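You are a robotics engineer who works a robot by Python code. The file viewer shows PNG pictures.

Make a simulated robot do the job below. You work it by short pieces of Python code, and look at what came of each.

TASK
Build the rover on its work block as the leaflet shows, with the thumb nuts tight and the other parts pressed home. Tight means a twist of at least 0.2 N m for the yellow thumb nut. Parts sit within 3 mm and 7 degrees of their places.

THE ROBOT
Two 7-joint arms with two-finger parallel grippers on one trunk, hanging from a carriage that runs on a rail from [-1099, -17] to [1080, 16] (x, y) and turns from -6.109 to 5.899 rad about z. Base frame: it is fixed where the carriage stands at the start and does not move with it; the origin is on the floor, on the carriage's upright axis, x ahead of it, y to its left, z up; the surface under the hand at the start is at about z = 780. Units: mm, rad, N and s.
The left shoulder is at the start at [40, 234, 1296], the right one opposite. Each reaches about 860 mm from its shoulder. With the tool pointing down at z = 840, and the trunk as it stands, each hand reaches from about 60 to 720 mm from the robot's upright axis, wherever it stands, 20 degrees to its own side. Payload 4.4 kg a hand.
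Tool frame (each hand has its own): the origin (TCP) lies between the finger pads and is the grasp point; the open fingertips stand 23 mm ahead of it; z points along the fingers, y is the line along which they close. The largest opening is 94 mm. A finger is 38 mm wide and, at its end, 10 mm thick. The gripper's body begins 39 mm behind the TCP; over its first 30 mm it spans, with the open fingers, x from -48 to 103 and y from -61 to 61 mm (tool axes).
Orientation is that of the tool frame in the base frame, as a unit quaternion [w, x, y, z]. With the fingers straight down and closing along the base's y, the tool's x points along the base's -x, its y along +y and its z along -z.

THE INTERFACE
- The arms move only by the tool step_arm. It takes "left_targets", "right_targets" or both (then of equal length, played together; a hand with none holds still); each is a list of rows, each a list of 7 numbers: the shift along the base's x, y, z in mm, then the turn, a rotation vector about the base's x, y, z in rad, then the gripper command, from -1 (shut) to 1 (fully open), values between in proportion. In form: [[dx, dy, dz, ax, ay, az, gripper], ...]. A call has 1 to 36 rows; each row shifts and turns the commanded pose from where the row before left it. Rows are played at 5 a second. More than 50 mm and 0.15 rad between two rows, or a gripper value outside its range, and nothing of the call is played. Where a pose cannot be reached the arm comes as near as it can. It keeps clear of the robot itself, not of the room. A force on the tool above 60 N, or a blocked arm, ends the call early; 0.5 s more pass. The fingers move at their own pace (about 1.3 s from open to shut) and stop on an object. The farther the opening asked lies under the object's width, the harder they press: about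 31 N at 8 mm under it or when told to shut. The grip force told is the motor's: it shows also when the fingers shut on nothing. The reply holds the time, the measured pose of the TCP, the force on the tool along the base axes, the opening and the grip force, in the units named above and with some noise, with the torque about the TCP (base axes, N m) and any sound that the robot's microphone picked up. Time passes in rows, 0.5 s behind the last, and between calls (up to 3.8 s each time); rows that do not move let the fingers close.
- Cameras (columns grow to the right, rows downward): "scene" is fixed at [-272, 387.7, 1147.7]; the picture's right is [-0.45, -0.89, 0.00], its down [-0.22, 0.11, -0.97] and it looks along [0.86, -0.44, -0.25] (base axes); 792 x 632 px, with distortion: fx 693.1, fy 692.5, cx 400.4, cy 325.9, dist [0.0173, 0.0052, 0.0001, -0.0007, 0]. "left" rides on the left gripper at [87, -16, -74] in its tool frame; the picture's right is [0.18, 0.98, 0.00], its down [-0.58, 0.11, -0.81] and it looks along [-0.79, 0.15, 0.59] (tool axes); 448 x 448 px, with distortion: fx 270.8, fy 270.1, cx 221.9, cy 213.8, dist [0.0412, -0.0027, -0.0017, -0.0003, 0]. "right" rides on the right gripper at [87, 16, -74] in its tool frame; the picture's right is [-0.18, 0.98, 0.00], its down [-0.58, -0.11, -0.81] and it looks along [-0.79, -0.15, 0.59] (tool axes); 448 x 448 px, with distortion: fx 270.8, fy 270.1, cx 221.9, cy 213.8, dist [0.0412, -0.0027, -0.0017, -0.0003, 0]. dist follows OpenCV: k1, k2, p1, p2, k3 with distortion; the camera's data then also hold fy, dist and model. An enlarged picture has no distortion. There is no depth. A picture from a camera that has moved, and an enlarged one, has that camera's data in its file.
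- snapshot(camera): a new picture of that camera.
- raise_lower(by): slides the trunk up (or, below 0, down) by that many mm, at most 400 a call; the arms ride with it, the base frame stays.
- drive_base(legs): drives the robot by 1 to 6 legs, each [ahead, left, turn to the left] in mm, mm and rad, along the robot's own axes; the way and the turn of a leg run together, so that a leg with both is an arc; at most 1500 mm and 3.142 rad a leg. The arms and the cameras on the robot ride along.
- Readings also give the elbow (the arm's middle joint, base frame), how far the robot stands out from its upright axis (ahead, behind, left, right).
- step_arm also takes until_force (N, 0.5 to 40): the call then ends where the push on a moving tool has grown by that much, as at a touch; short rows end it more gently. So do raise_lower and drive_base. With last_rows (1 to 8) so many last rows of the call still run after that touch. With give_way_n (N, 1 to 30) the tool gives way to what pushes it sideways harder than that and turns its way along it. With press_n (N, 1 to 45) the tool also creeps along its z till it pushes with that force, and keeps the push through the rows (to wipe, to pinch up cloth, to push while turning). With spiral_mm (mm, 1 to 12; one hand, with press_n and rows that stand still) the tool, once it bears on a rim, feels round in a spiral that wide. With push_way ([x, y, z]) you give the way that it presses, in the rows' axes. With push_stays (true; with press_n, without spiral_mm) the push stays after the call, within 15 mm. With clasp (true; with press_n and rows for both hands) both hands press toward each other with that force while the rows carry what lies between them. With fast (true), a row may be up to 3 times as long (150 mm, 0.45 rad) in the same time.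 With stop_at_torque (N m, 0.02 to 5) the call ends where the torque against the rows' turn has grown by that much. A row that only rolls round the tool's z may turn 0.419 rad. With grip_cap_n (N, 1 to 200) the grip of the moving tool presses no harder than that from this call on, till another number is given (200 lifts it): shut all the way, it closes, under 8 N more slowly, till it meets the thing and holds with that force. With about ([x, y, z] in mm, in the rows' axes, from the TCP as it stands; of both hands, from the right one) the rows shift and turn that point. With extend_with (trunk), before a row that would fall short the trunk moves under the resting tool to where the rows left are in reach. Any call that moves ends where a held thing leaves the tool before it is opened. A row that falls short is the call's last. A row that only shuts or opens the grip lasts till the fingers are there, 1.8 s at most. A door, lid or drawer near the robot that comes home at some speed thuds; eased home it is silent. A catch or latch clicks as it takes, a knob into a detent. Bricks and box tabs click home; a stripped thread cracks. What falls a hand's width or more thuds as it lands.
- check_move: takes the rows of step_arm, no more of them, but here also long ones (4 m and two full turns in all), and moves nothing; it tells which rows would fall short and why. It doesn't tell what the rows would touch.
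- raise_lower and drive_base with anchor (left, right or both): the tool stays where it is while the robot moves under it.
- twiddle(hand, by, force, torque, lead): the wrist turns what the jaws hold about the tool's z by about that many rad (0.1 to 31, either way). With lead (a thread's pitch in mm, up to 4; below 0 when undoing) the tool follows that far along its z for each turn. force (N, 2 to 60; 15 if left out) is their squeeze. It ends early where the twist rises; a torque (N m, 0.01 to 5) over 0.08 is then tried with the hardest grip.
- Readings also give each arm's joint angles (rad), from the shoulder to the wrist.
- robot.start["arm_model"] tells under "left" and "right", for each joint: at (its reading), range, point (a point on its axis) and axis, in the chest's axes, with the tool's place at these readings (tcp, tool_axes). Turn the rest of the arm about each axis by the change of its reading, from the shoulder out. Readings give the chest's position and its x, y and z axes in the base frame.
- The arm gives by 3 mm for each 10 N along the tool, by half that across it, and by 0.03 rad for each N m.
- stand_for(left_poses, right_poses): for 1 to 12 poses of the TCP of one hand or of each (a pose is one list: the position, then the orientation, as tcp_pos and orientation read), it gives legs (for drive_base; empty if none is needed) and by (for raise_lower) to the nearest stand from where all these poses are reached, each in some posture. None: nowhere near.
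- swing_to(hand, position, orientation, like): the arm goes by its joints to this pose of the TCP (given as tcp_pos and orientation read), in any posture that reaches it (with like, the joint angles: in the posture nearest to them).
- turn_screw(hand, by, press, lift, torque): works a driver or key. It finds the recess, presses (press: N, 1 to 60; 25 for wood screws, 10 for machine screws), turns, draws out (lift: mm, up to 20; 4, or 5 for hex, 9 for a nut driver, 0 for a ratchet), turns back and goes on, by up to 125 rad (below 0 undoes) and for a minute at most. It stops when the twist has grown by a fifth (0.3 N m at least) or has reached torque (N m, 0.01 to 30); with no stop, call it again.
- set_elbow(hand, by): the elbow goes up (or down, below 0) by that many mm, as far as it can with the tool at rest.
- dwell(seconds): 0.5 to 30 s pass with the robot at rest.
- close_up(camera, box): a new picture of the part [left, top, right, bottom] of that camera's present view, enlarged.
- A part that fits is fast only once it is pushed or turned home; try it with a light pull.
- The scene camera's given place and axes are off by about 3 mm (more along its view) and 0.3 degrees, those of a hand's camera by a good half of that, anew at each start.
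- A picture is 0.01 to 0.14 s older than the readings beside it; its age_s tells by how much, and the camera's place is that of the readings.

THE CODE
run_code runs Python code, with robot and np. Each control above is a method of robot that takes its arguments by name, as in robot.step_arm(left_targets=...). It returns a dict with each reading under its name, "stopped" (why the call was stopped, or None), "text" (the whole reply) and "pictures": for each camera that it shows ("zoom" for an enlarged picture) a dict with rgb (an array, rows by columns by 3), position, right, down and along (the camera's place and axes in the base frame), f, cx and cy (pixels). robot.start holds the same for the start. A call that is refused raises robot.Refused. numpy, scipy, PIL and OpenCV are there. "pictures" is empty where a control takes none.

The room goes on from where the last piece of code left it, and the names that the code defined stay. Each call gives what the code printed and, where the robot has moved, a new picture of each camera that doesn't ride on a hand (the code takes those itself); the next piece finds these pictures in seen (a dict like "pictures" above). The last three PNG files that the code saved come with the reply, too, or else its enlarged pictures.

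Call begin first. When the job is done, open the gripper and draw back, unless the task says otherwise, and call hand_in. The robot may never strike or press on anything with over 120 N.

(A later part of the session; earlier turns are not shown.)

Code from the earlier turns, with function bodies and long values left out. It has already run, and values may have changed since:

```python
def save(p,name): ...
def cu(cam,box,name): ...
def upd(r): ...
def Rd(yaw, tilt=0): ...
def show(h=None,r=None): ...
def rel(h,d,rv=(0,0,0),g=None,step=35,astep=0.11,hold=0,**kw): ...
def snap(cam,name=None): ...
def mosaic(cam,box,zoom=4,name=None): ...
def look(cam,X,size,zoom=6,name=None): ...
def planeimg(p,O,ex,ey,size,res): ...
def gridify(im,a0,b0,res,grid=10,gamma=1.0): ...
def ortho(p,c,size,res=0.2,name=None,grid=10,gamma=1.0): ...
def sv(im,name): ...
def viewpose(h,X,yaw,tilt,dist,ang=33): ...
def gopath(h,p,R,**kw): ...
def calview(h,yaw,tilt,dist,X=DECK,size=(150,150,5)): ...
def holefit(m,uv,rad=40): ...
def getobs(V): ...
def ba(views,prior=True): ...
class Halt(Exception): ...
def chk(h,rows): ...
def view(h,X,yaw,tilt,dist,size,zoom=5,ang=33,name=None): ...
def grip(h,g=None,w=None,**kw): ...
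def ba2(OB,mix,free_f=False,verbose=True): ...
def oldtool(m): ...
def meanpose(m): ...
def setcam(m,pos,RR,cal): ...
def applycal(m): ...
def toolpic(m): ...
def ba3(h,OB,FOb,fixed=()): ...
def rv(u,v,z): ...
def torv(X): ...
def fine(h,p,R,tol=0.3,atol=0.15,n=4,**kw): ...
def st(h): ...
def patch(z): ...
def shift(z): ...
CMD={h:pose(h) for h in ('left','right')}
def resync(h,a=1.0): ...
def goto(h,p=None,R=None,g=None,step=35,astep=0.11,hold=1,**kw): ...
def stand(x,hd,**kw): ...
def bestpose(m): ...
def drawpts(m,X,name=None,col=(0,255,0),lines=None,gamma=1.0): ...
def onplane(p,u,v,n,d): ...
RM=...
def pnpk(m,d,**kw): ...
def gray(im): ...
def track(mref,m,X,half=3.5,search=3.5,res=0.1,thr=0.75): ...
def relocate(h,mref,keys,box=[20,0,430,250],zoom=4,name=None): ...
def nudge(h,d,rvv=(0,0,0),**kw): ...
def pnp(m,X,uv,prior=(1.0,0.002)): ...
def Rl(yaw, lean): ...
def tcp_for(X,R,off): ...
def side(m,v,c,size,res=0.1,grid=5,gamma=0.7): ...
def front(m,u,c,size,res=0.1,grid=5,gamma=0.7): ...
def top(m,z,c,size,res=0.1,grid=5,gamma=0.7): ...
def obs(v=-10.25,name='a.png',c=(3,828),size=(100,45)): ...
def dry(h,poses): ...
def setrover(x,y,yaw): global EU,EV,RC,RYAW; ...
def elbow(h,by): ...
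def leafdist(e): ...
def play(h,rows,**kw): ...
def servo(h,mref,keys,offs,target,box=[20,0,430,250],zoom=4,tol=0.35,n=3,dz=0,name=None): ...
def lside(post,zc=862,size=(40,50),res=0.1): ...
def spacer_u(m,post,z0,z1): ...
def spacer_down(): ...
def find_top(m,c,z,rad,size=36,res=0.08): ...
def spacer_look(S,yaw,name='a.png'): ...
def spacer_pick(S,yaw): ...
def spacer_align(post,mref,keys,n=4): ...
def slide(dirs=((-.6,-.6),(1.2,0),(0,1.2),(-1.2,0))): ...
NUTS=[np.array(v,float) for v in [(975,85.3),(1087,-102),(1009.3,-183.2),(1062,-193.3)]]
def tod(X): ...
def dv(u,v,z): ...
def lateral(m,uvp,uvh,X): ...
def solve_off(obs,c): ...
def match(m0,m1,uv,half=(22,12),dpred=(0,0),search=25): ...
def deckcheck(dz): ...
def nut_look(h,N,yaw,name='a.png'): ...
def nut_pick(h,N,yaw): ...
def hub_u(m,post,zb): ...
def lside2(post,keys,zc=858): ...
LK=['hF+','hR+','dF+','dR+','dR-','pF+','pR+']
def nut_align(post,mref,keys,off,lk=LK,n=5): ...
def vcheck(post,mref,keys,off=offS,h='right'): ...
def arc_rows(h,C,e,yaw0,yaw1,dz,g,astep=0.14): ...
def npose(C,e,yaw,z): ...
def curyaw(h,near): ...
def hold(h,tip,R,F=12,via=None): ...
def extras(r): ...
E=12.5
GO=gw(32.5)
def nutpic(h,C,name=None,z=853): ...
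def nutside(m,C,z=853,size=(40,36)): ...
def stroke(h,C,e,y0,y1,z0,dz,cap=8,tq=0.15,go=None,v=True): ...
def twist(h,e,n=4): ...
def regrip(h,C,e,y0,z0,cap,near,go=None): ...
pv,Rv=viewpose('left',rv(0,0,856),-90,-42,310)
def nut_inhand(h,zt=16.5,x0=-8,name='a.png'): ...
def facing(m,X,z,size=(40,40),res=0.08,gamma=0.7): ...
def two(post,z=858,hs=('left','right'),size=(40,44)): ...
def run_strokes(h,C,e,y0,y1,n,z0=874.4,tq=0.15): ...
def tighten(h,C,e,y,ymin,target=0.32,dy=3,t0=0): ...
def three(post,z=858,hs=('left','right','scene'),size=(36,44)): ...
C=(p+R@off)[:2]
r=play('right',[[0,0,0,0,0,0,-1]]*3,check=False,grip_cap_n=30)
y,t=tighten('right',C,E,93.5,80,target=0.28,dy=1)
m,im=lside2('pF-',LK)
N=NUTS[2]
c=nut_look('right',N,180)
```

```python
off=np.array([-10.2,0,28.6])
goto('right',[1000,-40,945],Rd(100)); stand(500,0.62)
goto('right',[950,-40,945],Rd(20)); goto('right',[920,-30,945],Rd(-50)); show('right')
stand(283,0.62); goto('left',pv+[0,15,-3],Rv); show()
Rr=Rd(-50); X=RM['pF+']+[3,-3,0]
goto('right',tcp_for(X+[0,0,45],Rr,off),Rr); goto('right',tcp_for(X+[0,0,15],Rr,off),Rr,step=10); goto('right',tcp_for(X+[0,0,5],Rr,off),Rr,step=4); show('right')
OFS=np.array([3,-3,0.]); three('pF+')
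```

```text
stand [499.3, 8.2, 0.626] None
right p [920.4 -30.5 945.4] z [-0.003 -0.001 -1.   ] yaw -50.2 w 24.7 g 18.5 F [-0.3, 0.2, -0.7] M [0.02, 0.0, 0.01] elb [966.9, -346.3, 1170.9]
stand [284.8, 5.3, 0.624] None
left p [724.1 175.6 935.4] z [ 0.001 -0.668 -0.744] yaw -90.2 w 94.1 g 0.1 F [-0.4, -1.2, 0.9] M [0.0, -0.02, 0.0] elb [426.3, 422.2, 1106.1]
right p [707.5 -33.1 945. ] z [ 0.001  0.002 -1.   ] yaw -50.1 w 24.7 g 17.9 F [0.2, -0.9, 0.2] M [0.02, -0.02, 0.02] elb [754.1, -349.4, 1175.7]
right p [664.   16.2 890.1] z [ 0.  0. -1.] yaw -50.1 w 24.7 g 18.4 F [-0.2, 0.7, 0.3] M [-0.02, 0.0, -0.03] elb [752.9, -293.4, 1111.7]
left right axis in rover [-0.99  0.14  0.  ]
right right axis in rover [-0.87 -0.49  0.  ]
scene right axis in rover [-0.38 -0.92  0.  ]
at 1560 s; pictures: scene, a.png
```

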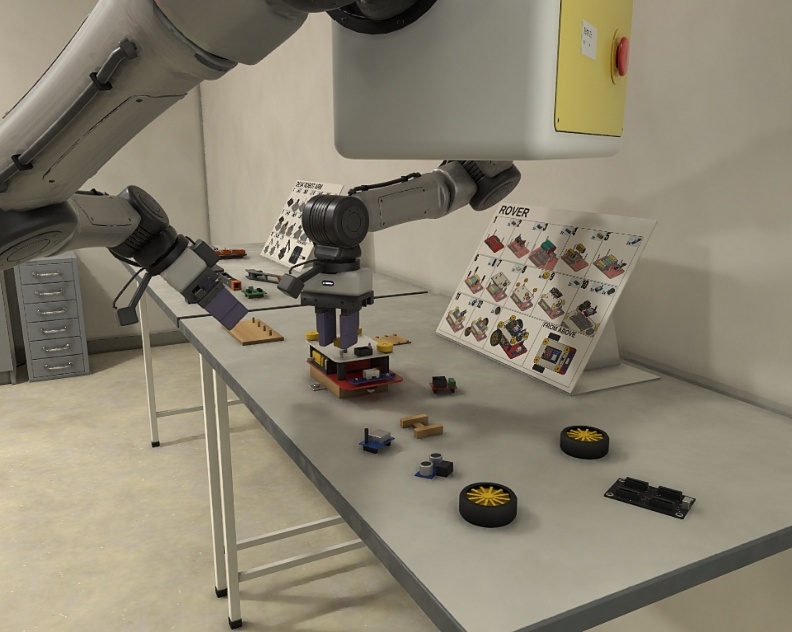

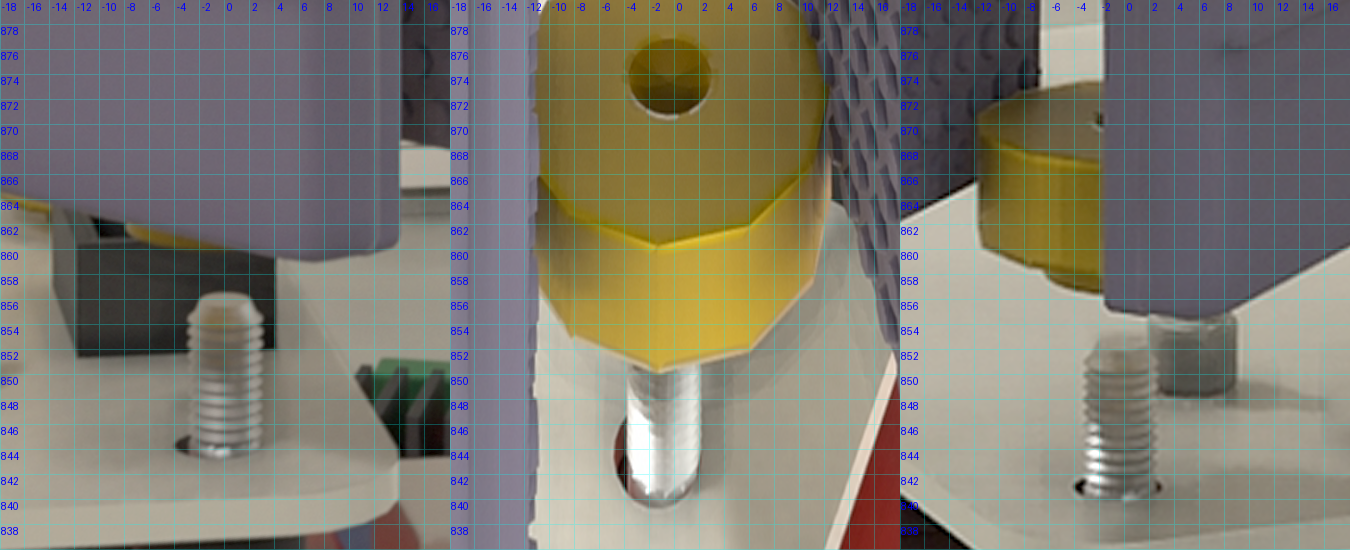

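```python
nudge('right',[-0.15,1.2,-3.3]); show('right'); three('pF+')
```

```text
right p [664.   16.8 886.7] z [ 0.001  0.002 -1.   ] yaw -50.1 w 24.7 g 18.5 F [0.6, -0.5, -0.1] M [0.0, 0.01, 0.01] elb [754.6, -292.0, 1111.1]
left right axis in rover [-0.99  0.14  0.  ]
right right axis in rover [-0.87 -0.49  0.  ]
scene right axis in rover [-0.38 -0.92  0.  ]
at 1561 s; pictures: scene, a.png
```

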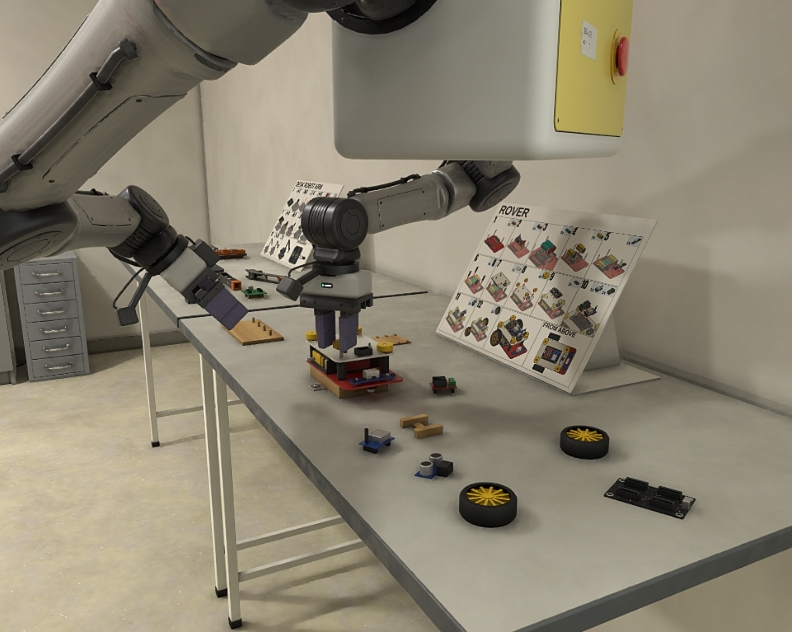

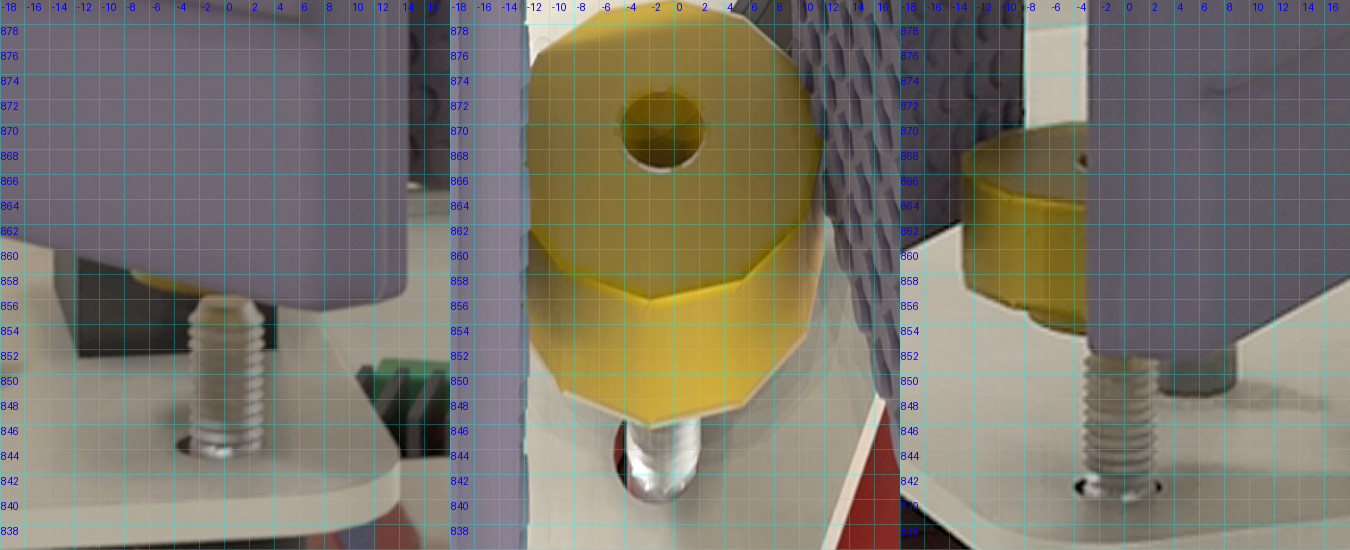

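```python
r=rel('right',[0,0,-11.5],step=0.8,until_force=2); show('right'); three('pF+',z=854)
```

```text
STOPPED: stopped in row 14 (right hand): the force on the tool changed by as much as was asked; the commanded pose now lies on the row's line, as far along as 
right p [661.5  17.7 876.6] z [ 0.001  0.002 -1.   ] yaw -50.1 w 24.6 g 18.2 F [-0.7, 0.3, -1.1] M [-0.01, -0.03, 0.03] elb [749.8, -288.4, 1103.3]
STOPPED: stopped in row 14 (right hand): the force on the tool changed by as much as was asked; the commanded pose now lies on the row's line, as far along as the tool got
left right axis in rover [-0.99  0.15  0.  ]
right right axis in rover [-0.87 -0.5   0.  ]
scene right axis in rover [-0.38 -0.92  0.  ]
at 1564 s; pictures: scene, a.png
```

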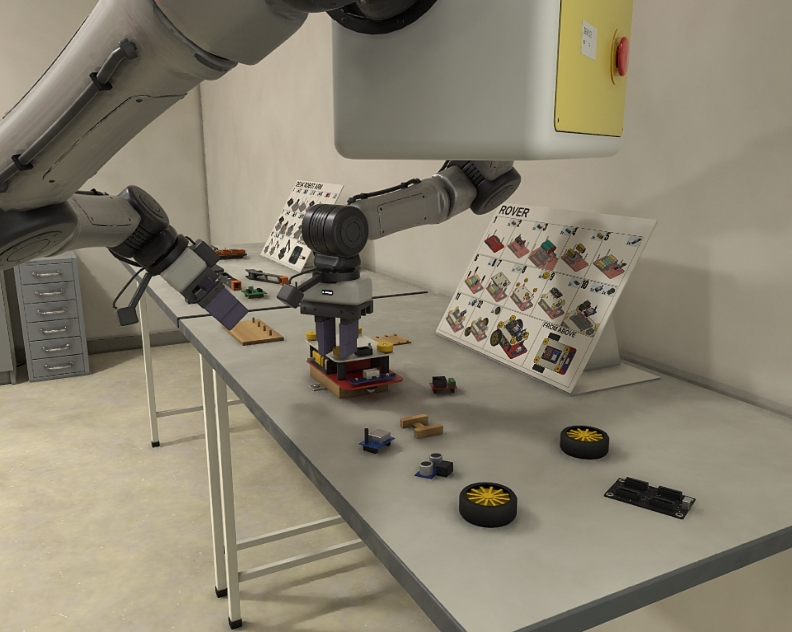

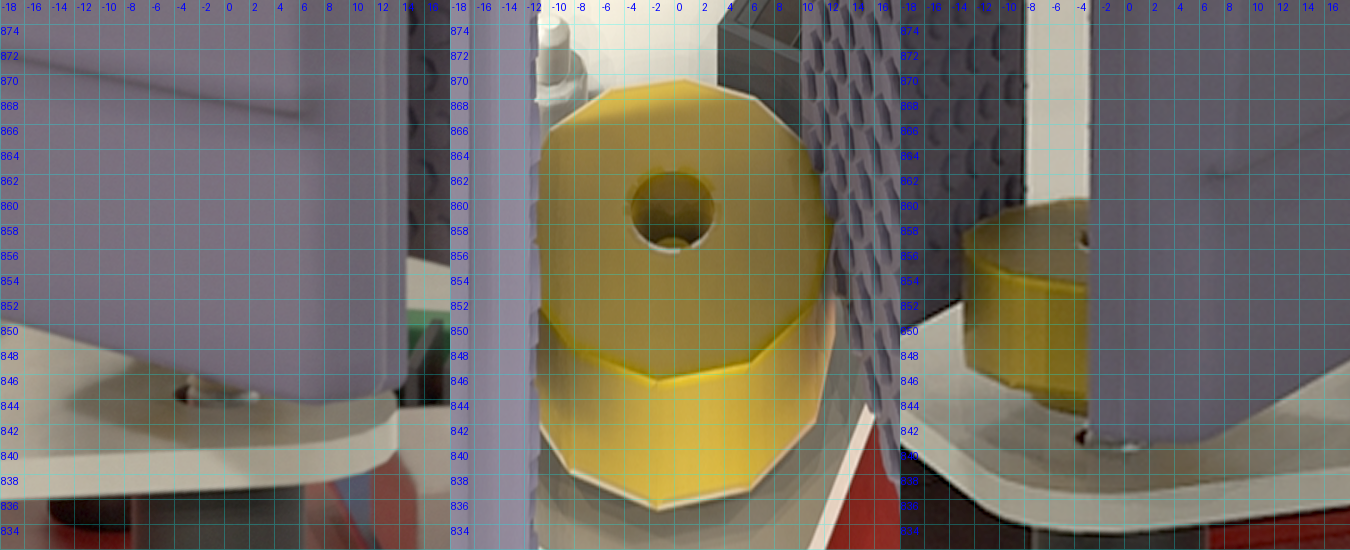

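```python
p,R=CMD['right']; C=(p+R@off)[:2]; print('C',C)
play('right',[[0,0,0,0,0,0,GO]]*3,check=False)
rel('right',[0,0,30],step=10); goto('right',[700,-20,945],Rd(-50)); goto('right',[740,-50,945],Rd(20)); goto('right',[740,-55,945],Rd(90.7)); show('right')
stand(283,0.70); 
goto('right',[740,-50,945],Rd(90.7)); elbow('right',50)
Rh=Rd(90.7,-20); dry('right',[(np.array([740,-47,940.]),Rh),(np.array([740,-47,870.]),Rh)])
goto('right',[740,-47,940],Rh); show()
```

```text
C [668.073   9.932]
right p [740.2 -54.3 944.7] z [ 0.004  0.001 -1.   ] yaw 90.8 w 32.5 g 0.0 F [-0.4, -0.6, -0.8] M [-0.05, 0.02, -0.02] elb [761.1, -360.5, 1214.4]
stand [284.2, 1.8, 0.703] None
elbow [799.1, -323.6, 1276.0] None
3 every row is in reach
left p [710.9 207.8 935.5] z [ 0.053 -0.666 -0.744] yaw -85.7 w 94.1 g 0.0 F [0.4, 0.0, -0.7] M [-0.02, -0.01, 0.0] elb [397.1, 428.8, 1107.6]
right p [740.7 -45.3 939.7] z [-0.003  0.344 -0.939] yaw 90.5 w 32.5 g 0.1 F [0.0, -0.6, 0.3] M [0.0, -0.02, -0.01] elb [764.5, -375.7, 1266.3]
at 1578 s; pictures: scene
```

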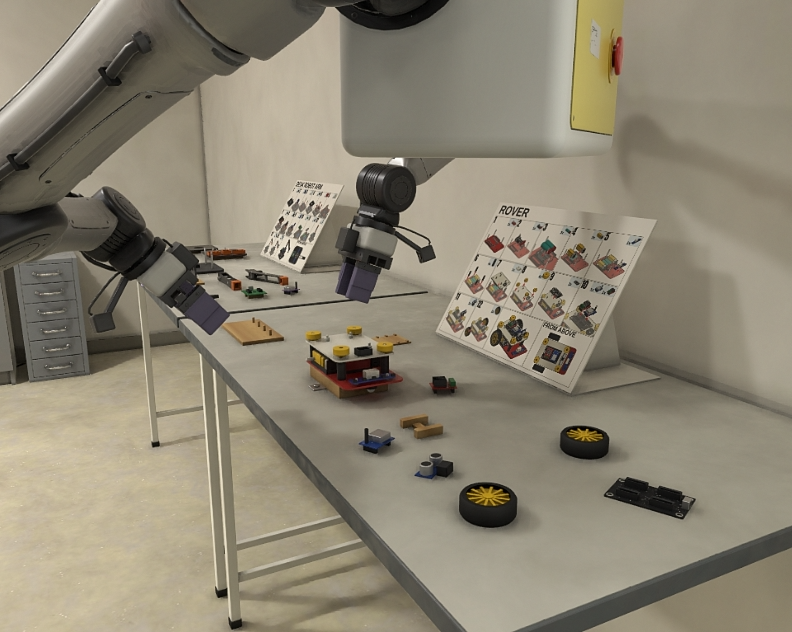

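```python
hold('right',rv(14,-15,850),Rh,F=12)
grip('left',g=GO)
goto('left',[680,130,945],Rd(-70,-15)); goto('left',*npose(C,E,-70,925)); goto('left',*npose(C,E,-70,892),step=10); show()
def nut_loc(h,C,zt,name='a.png'):
    m=look(h,[*C,zt],(34,34,10),zoom=5); ortho(m,[*C,zt],(36,36),0.08,name,gamma=0.8,grid=2); return m
m=nut_loc('left',C,860.0); cu('scene',[260,220,460,400],'b.png')
```

```text
right width 0.7 grip 0.0 F [-0.2, 0.3, 0.2]
STOPPED: stopped in row 10 (right hand): the force on the tool changed by as much as was asked; the commanded pose now lies on the row's line, as far along as 
right p [739.9 -47.  871.7] z [-0.004  0.343 -0.939] yaw 90.5 w 0.7 g 0.2 F [-1.6, -1.1, 12.1] M [-0.14, 0.03, -0.01] elb [780.7, -346.5, 1240.6]
left width 32.9 grip 0.0 F [0.0, -0.1, 0.0]
left p [663.1  22.9 892.1] z [ 0.003  0.    -1.   ] yaw -70.0 w 32.9 g 0.0 F [-0.8, 0.5, -0.3] M [-0.01, 0.0, 0.0] elb [488.3, 292.0, 1129.6]
right p [740.  -46.8 871.7] z [-0.003  0.341 -0.94 ] yaw 90.6 w 0.7 g 0.0 F [-0.2, -2.0, 10.9] M [-0.14, -0.01, 0.04] elb [781.8, -342.9, 1238.2]
at 1593 s; pictures: scene, a.png, b.png
```

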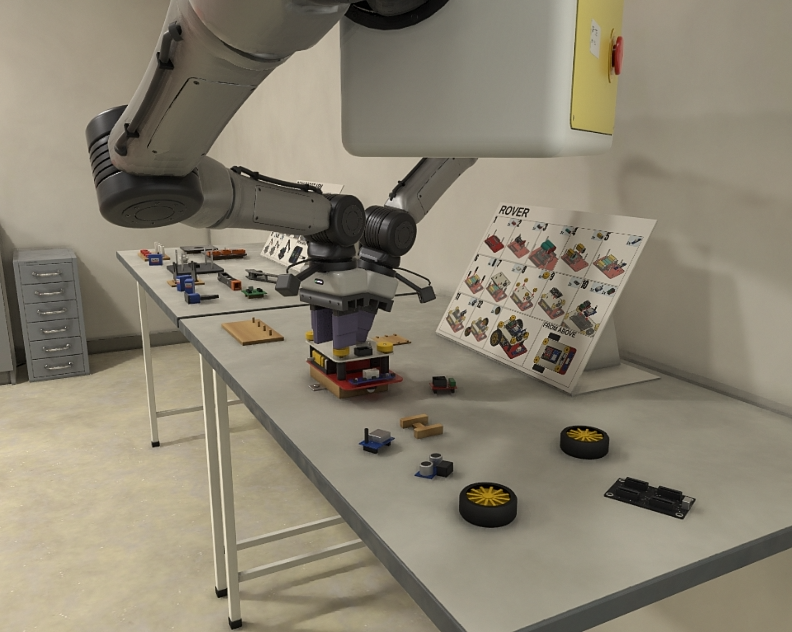

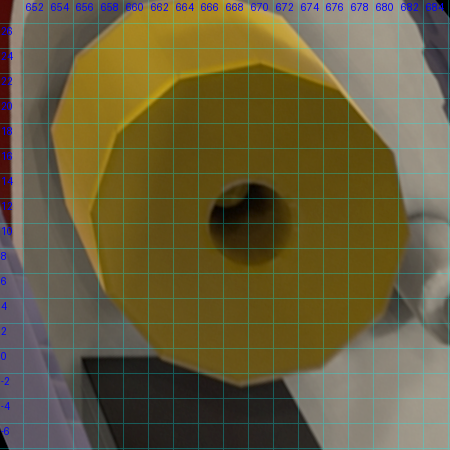

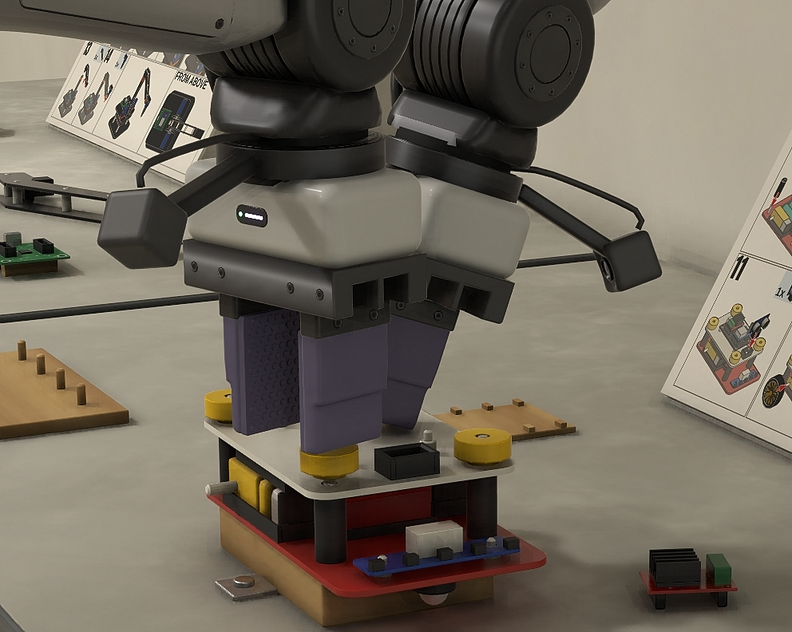

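```python
C=np.array([670.1,10.0])
resync('right'); rel('right',[0,0,6],step=2); rel('right',[2,-8,20],step=10)
Rh=Rd(90.7,-30)
tip=rv(16,-17.5,852.7)
goto('right',tcp_for(tip+[0,0,22],Rh,[0,0,23]),Rh); goto('right',tcp_for(tip+[0,0,8],Rh,[0,0,23]),Rh,step=8)
r=rel('right',[0,0,-14],step=1.2,until_force=2.5); assert r['stopped']
r=play('right',[[0,0,0,0,0,0,-1]]*8,check=False,press_n=12,push_way=[0,0,-1],push_stays=True); show('right')
goto('left',*npose(C,E,-70,875.0),step=3,until_force=3); show('left')
dry('left',[npose(C,E,y,874.8) for y in (-55,-41,-70,-101)])
m=nut_loc('left',C,860.0); cu('scene',[260,220,460,400],'b.png')
```

```text
STOPPED: stopped in row 8 (right hand): the force on the tool changed by as much as was asked; the commanded pose now lies on the row's line, as far along as t
right p [740.7 -53.4 872.2] z [-0.009  0.496 -0.868] yaw 91.1 w 0.7 g 0.1 F [-1.4, -1.0, 11.9] M [-0.09, 0.04, -0.01] elb [767.4, -366.6, 1239.7]
left p [665.9  21.5 875.4] z [ 0.003  0.    -1.   ] yaw -70.0 w 32.9 g 0.0 F [0.2, -0.3, -0.1] M [0.0, 0.02, 0.02] elb [485.0, 282.1, 1125.1]
6 every row is in reach
at 1603 s; pictures: scene, a.png, b.png
```

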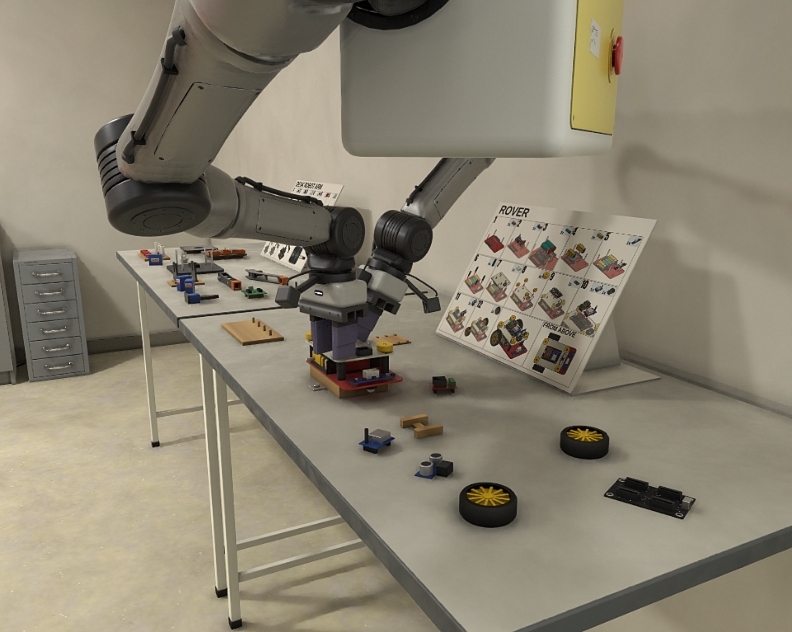

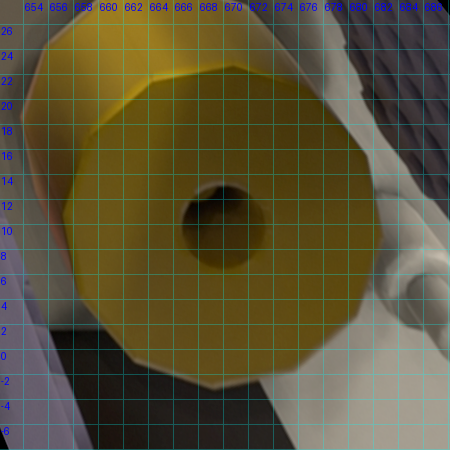

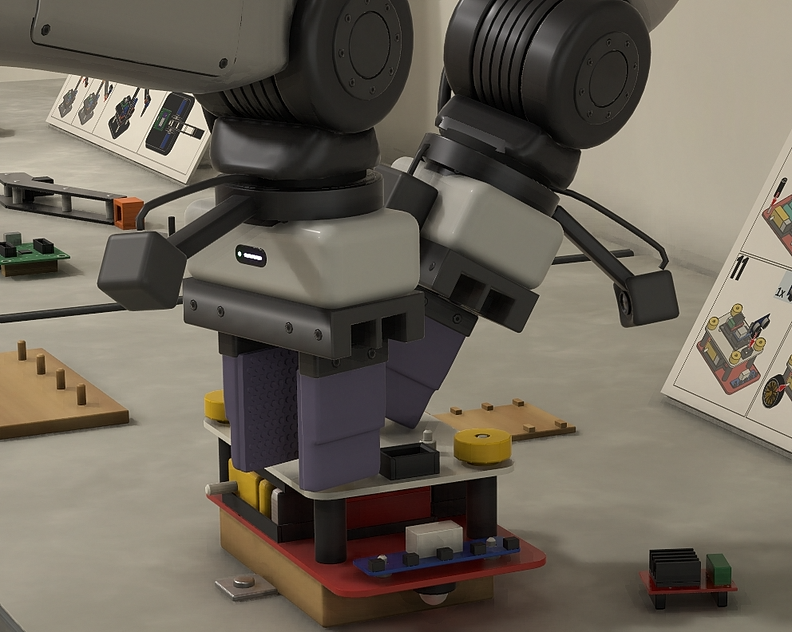

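```python
C=np.array([670.0,9.8])
r=stroke('left',C,E,-42,-100,875.0,-0.7,cap=10,tq=0.15)
im0=nutside(nutpic('left',C),C)
run_strokes('left',C,E,-42,-100,5,z0=874.6)
im1=nutside(nutpic('left',C),C)
sv(np.hstack([im0,im1]),'a.png'); show()
```

```text
grip w 23.4 F [-1.4, 0.5, 0.1] M [0.01, 0.01, -0.01] | end yaw -99.9 p [673.2  23.6 875.8] w 23.4 F [1.9, 4.2, 2.6] M [0.04, 0.02, 0.04]
0 yaw -100.0 z 874.8 w 23.6 twist -0.033 [-1.3 -1.9  0.2]
1 yaw -100.1 z 873.5 w 24.8 twist -0.027 [1.9 0.4 0.1]
2 yaw -99.9 z 876.5 w 25.2 twist 0.021 [0.  2.7 2.6]
3 yaw -100.1 z 874.7 w 24.4 twist -0.003 [ 2.4  1.2 -0.1]
4 yaw -99.9 z 874.8 w 23.8 twist 0.020 [2.5 2.5 0.1]
left p [671.8  22.2 874.8] z [ 0.004  0.001 -1.   ] yaw -99.8 w 23.8 g 11.6 F [2.4, 2.3, 0.3] M [0.04, 0.08, 0.04] elb [493.6, 275.7, 1134.7]
right p [742.4 -52.2 873.3] z [-0.007  0.497 -0.868] yaw 90.9 w 0.7 g 0.2 F [-0.6, -1.3, 11.6] M [-0.11, 0.06, 0.05] elb [766.3, -368.9, 1239.4]
at 1648 s; pictures: scene, a.png
```

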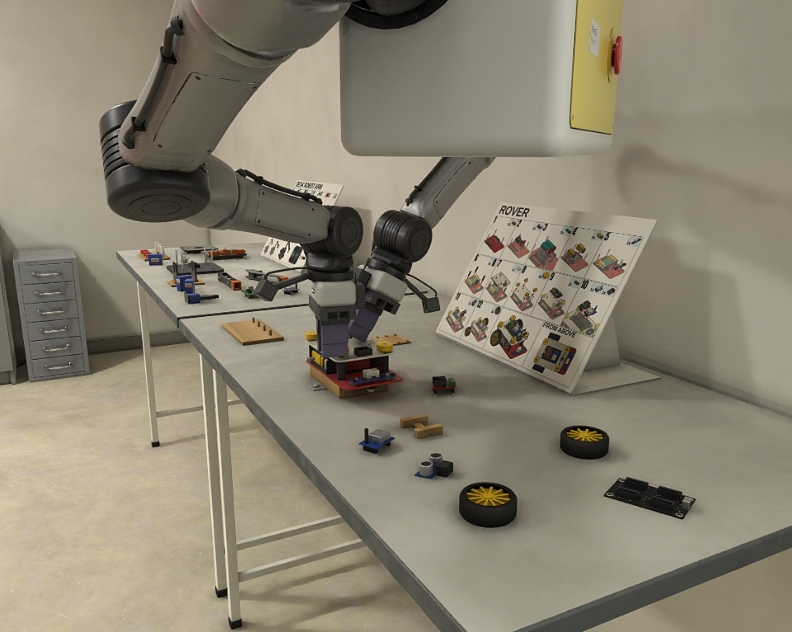

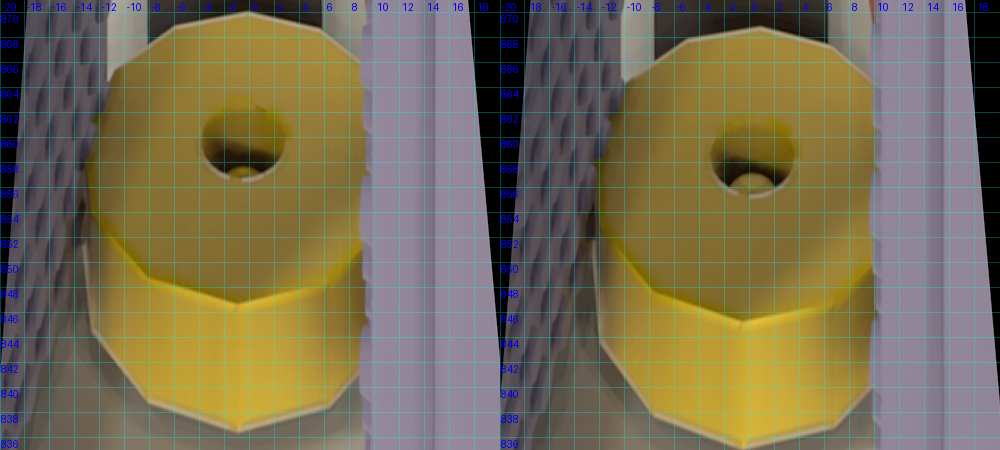

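```python
C=np.array([670.3,10.2])
run_strokes('left',C,E,-42,-100,28,z0=874.4)
im2=nutside(nutpic('left',C),C)
sv(np.hstack([im1,im2]),'a.png'); show()
```

```text
0 yaw -100.0 z 876.1 w 24.8 twist -0.021 [1.8 0.4 1.8]
1 yaw -100.1 z 874.2 w 25.4 twist -0.024 [ 2.3 -0.5 -0.5]
2 yaw -100.0 z 873.7 w 24.1 twist 0.010 [ 0.6 -0.8 -0.4]
3 yaw -99.9 z 873.7 w 23.6 twist -0.014 [ 4.4 -2.  -0.4]
4 yaw -99.9 z 875.4 w 23.6 twist -0.038 [ 0.8 -1.  -0. ]
5 yaw -100.1 z 874.2 w 23.5 twist -0.012 [3.2 1.  0.1]
6 yaw -100.1 z 874.1 w 23.8 twist -0.031 [ 1.6 -0.5  0.1]
7 yaw -100.0 z 874.6 w 23.4 twist -0.030 [ 1.9 -0.8  0.1]
8 yaw -100.0 z 872.8 w 23.7 twist 0.006 [ 2.4  0.7 -0.2]
9 yaw -100.0 z 873.7 w 23.6 twist -0.034 [ 2.2 -0.7 -0.6]
10 yaw -100.0 z 874.1 w 23.6 twist 0.039 [ 1.4  2.6 -0.2]
11 yaw -100.0 z 874.3 w 23.6 twist -0.023 [-1.7  0.6 -0.2]
12 yaw -100.0 z 874.5 w 23.6 twist -0.011 [-0.7 -2.4  2. ]
13 yaw -100.0 z 873.9 w 23.6 twist -0.006 [2.7 1.  0.2]
14 yaw -100.0 z 874.3 w 23.6 twist 0.031 [2.9 0.8 0.1]
15 yaw -100.0 z 872.8 w 23.4 twist 0.013 [1.9 0.8 0.1]
16 yaw -100.1 z 875.5 w 23.5 twist -0.041 [ 1.2 -0.2 -0.6]
17 yaw -100.1 z 875.6 w 23.6 twist -0.013 [1.  0.  0.2]
18 yaw -99.9 z 874.7 w 24.0 twist -0.035 [0.1 0.6 0.3]
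19 yaw -100.0 z 874.2 w 23.4 twist -0.034 [1.2 0.5 0.1]
20 yaw -100.0 z 875.3 w 23.3 twist 0.022 [2.8 0.8 0.1]
21 yaw -100.1 z 875.2 w 23.7 twist 0.013 [ 2.6  0.2 -0.2]
22 yaw -99.9 z 874.3 w 23.5 twist -0.020 [ 1.6 -0.  -0.2]
23 yaw -100.0 z 874.6 w 23.5 twist 0.073 [ 2.8  1.1 -0. ]
STOPPED: stopped in row 8 (left hand): the torque grew by the amount asked; the commanded pose is now the measured one
24 yaw -95.6 z 874.0 w 23.7 twist -0.036 [ 1.4  0.6 -0.4]
left p [670.9  21.2 874. ] z [ 0.004  0.001 -1.   ] yaw -95.4 w 23.7 g 10.1 F [0.9, 0.2, -0.9] M [0.06, -0.03, -0.01] elb [492.5, 276.7, 1136.3]
right p [743.2 -52.6 871.9] z [-0.007  0.498 -0.867] yaw 91.0 w 0.7 g 0.0 F [-1.8, 0.0, 11.5] M [-0.03, 0.04, 0.0] elb [766.2, -366.9, 1241.2]
at 1839 s; pictures: scene, a.png
```

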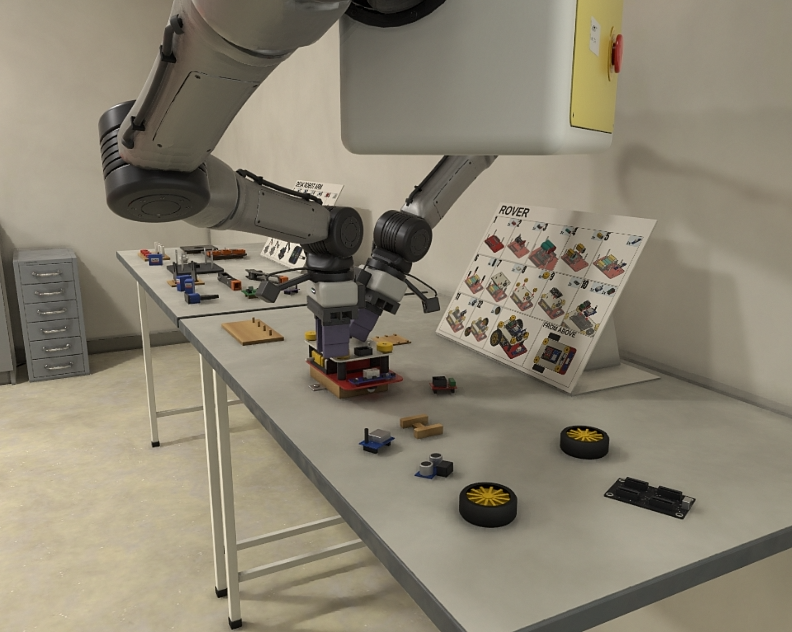

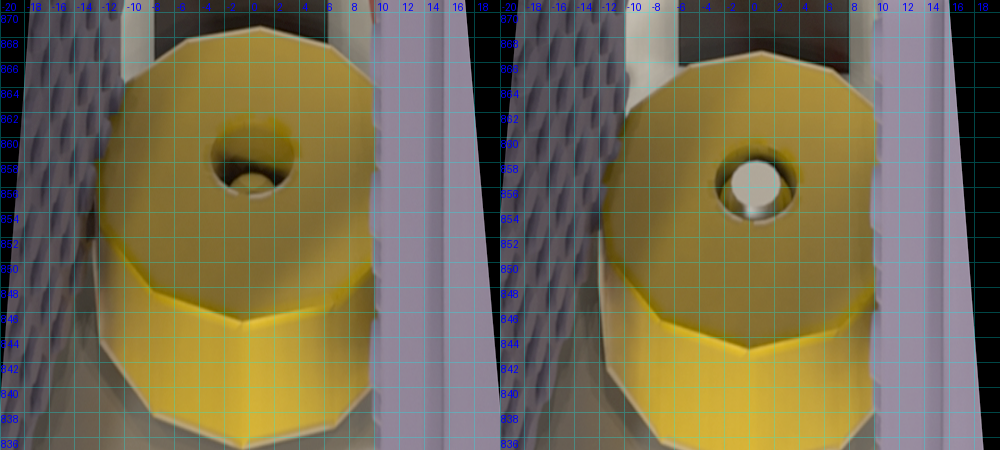

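```python
y=curyaw('left',-90); t=0
for k in range(4):
    regrip('left',C,E,y+45,874.6,30,-70)
    y,t=tighten('left',C,E,y+45,-97,target=0.30,dy=1.5)
    if t>=0.30: break
print(y,t); show()
```

```text
free -0.007 [0.2 0.2 0.2] gripped w 22.9 g 31.0 twist -0.019 [-2.9 -0.7  0. ]
-52:0.04 -54:0.07 -55:0.05 -57:0.09 -58:0.06 -60:0.03 -61:0.07 -63:0.15 -64:0.08 -66:0.09 -67:0.06 -69:0.12 -70:0.15 -72:0.10 -73:0.05 -75:0.15 -76:0.08 -78:0.16 -79:0.08 -81:0.12 -82:0.14 -84:0.11 -85:0.09 -87:0.09 -88:0.08 -90:0.09 -91:0.10 -93:0.12 -94:0.11 -96:0.09 F [ 2.3  1.5 -0.5] w 22.9
free 0.010 [ 0.1  0.7 -0.3] gripped w 23.3 g 30.4 twist 0.024 [ 0.7  0.7 -0.6]
-52:0.06 -54:0.09 -55:0.16 -57:0.10 -58:0.07 -60:0.08 -61:0.12 -63:0.13 -64:0.13 -66:0.13 -67:0.11 -69:0.10 -70:0.15 -72:0.10 -73:0.13 -75:0.09 -76:0.10 -78:0.11 -79:0.11 -81:0.09 -82:0.17 -84:0.10 -85:0.13 -87:0.14 -88:0.16 -90:0.09 -91:0.11 -93:0.12 -94:0.14 -96:0.12 F [1.9 1.9 0.1] w 23.3
free 0.020 [ 0.3  0.1 -0.5] gripped w 23.4 g 31.0 twist 0.079 [2.1 1.3 0.3]
-52:0.11 -54:0.08 -55:0.14 -57:0.09 -58:0.16 -60:0.12 -61:0.11 -63:0.12 -64:0.14 -66:0.11 -67:0.14 -69:0.11 -70:0.14 -72:0.11 -73:0.16 -75:0.16 -76:0.16 -78:0.15 -79:0.12 -81:0.11 -82:0.10 -84:0.15 -85:0.14 -87:0.12 -88:0.15 -90:0.15 -91:0.14 -93:0.14 -94:0.15 -96:0.12 F [4.1 1.6 0.3] w 23.4
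free 0.016 [-0.1 -0.1  0.5] gripped w 23.3 g 31.3 twist 0.096 [-1.2 -1.   0.1]
-52:0.12 -54:0.11 -55:0.15 -57:0.14 -58:0.08 -60:0.13 -61:0.13 -63:0.17 -64:0.17 -66:0.16 -67:0.15 -69:0.17 -70:0.14 -72:0.15 -73:0.12 -75:0.11 -76:0.14 -78:0.12 -79:0.15 -81:0.40 F [0.6 4.  0.1] w 23.1
-80.59151790577971 0.40228531881251534
left p [669.1  21.8 876.5] z [ 0.003  0.    -1.   ] yaw -80.7 w 23.1 g 30.9 F [0.7, 2.9, 0.4] M [0.09, -0.04, 0.41] elb [489.7, 280.1, 1128.8]
right p [742.4 -52.8 872.6] z [-0.004  0.497 -0.868] yaw 90.9 w 0.7 g 0.0 F [-0.6, -2.0, 11.9] M [-0.12, -0.02, -0.01] elb [766.3, -366.8, 1240.6]
at 1962 s; pictures: scene
```

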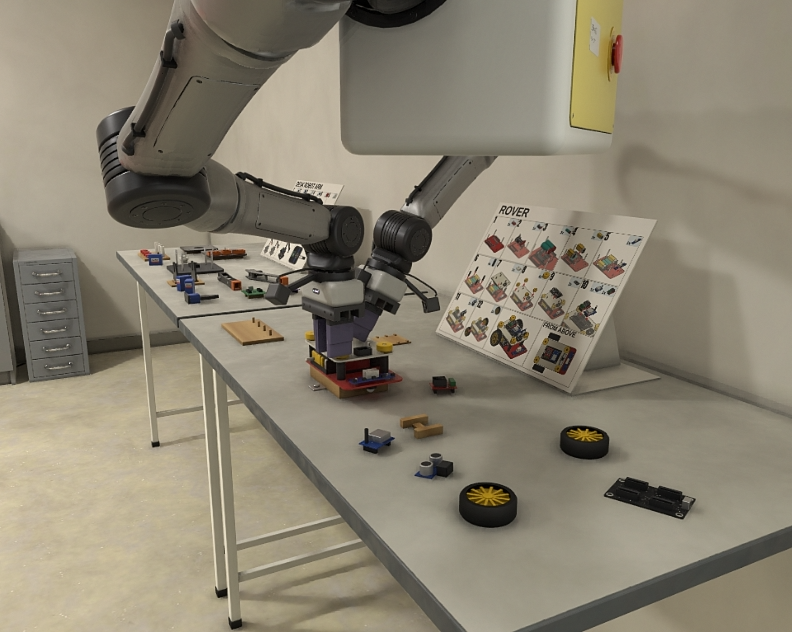

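```python
print(twist('left',E,5))
play('left',arc_rows('left',C,E,y,y-0.4,0,-1),check=False); y-=0.4
print(twist('left',E,6))
play('left',[[0,0,0,0,0,0,GO]]*3,check=False)
rel('left',[0,0,30],step=10); goto('left',[690,120,945],Rd(-85,-20)); goto('left',pv,Rv); grip('left',g=1)
resync('right'); rel('right',[0,0,8],step=2); rel('right',[0,-5,60],step=20); goto('right',[745,-60,950],Rd(90))
m,im=lside2('pF+',['dF+','dR+','dR-','dF-']); sv(im,'b.png'); save(m,'c.png'); show()
```

```text
(0.3687364662712188, array([ 1.22,  4.06, -0.16]))
(0.3952114216177329, array([0.067, 2.867, 0.133]))
left width 93.9 grip 0.1 F [0.3, 0.0, 0.4]
Traceback (most recent call last):
  File "code34", line 11, in pnp
    x=least_squares(res,x,x_scale=[1,1,1,.003,.003,.003]).x; e=np.linalg.norm(err(x),axis=1); w=1/np.sqrt(1+(e/0.35)**2)
      ~~~~~~~~~~~~~^^^^^^^^^^^^^^^^^^^^^^^^^^^^^^^^^^^^^^
  File "code34", line 8, in res
    def res(x): return np.r_[(err(x)*w[:,None]).ravel()/0.2,x[:3]/prior[0],x[3:]/prior[1]]
                              ~~~^^^
  File "code34", line 7, in err
    c=cam(x); return (proj(c,X)-uv)*(np.linalg.norm(X-c['position'],axis=1)/c['f'])[:,None]
                      ~~~~^^^^^
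  File "code5", line 15, in proj
    X=np.atleast_2d(np.array(X,float))-np.array(p['position'])
      ~~~~~~~~~~~~~~~~~~~~~~~~~~~~~~~~^~~~~~~~~~~~~~~~~~~~~~~~
ValueError: operands could not be broadcast together with shapes (1,0) (3,)
at 1976 s; pictures: scene, 4234_zoom.png, 4235_zoom.png, 4236_zoom.png
```

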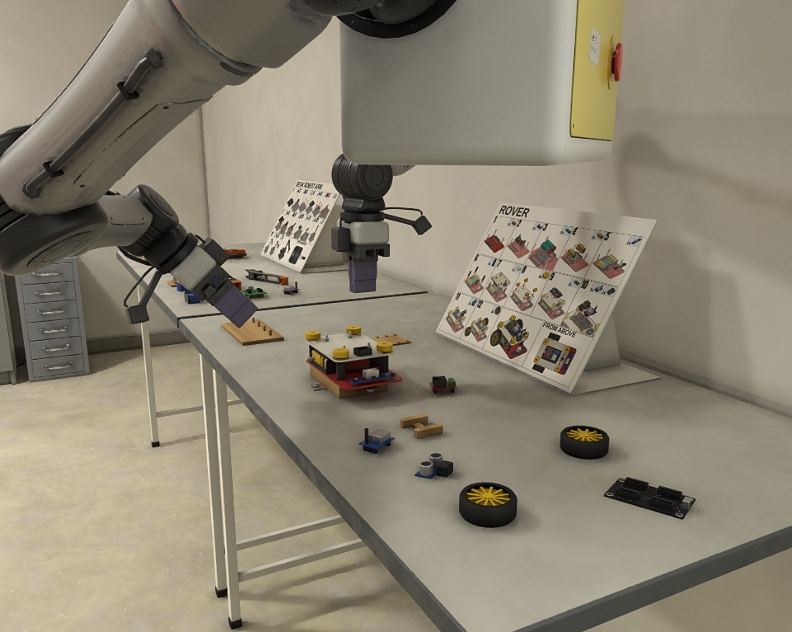

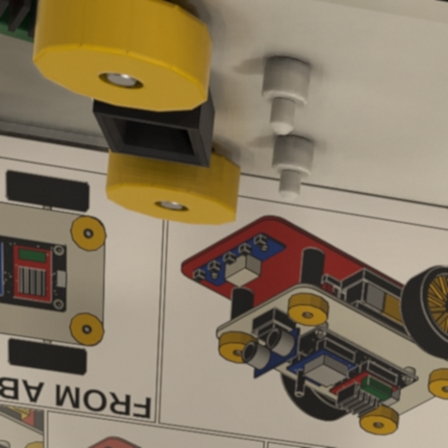

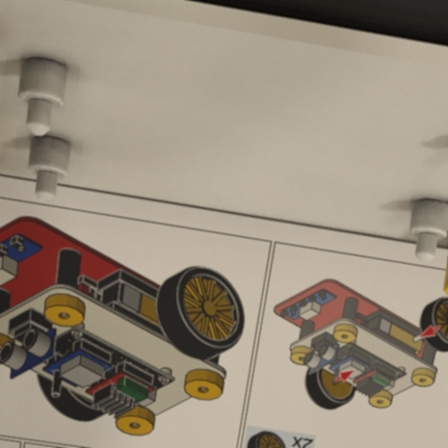

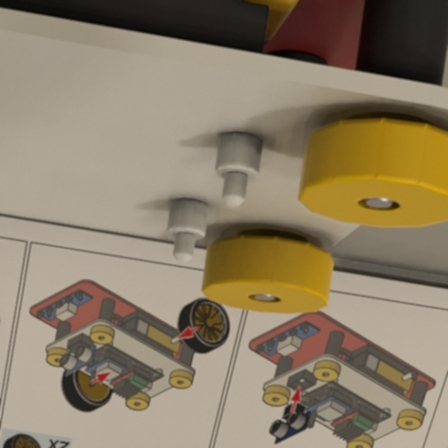

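```python
grip('right',g=1)
p,R=viewpose('right',rv(0,0,855),180,15,210,ang=24); print(p)
goto('right',[760,-40,990],Rd(150)); goto('right',p,R); upd(robot.dwell(seconds=0.5)); show('right')
MT=look('right',rv(0,0,855),(160,110,10),zoom=4); ortho(MT,rv(0,0,855.5),(170,120),0.12,'a.png',grid=10,gamma=0.9)
ML=mosaic('scene',[430,190,670,400],6,'b.png')
```

```text
right width 94.2 grip 0.1 F [-0.2, -0.5, -1.1]
[693.268 -24.    968.419]
right p [694.5 -22.8 966.3] z [ 0.258  0.002 -0.966] yaw -180.0 w 94.2 g 0.1 F [0.5, -0.5, -0.2] M [0.02, 0.0, 0.01] elb [817.8, -279.1, 1244.1]
at 1983 s; pictures: scene, a.png, b.png
```

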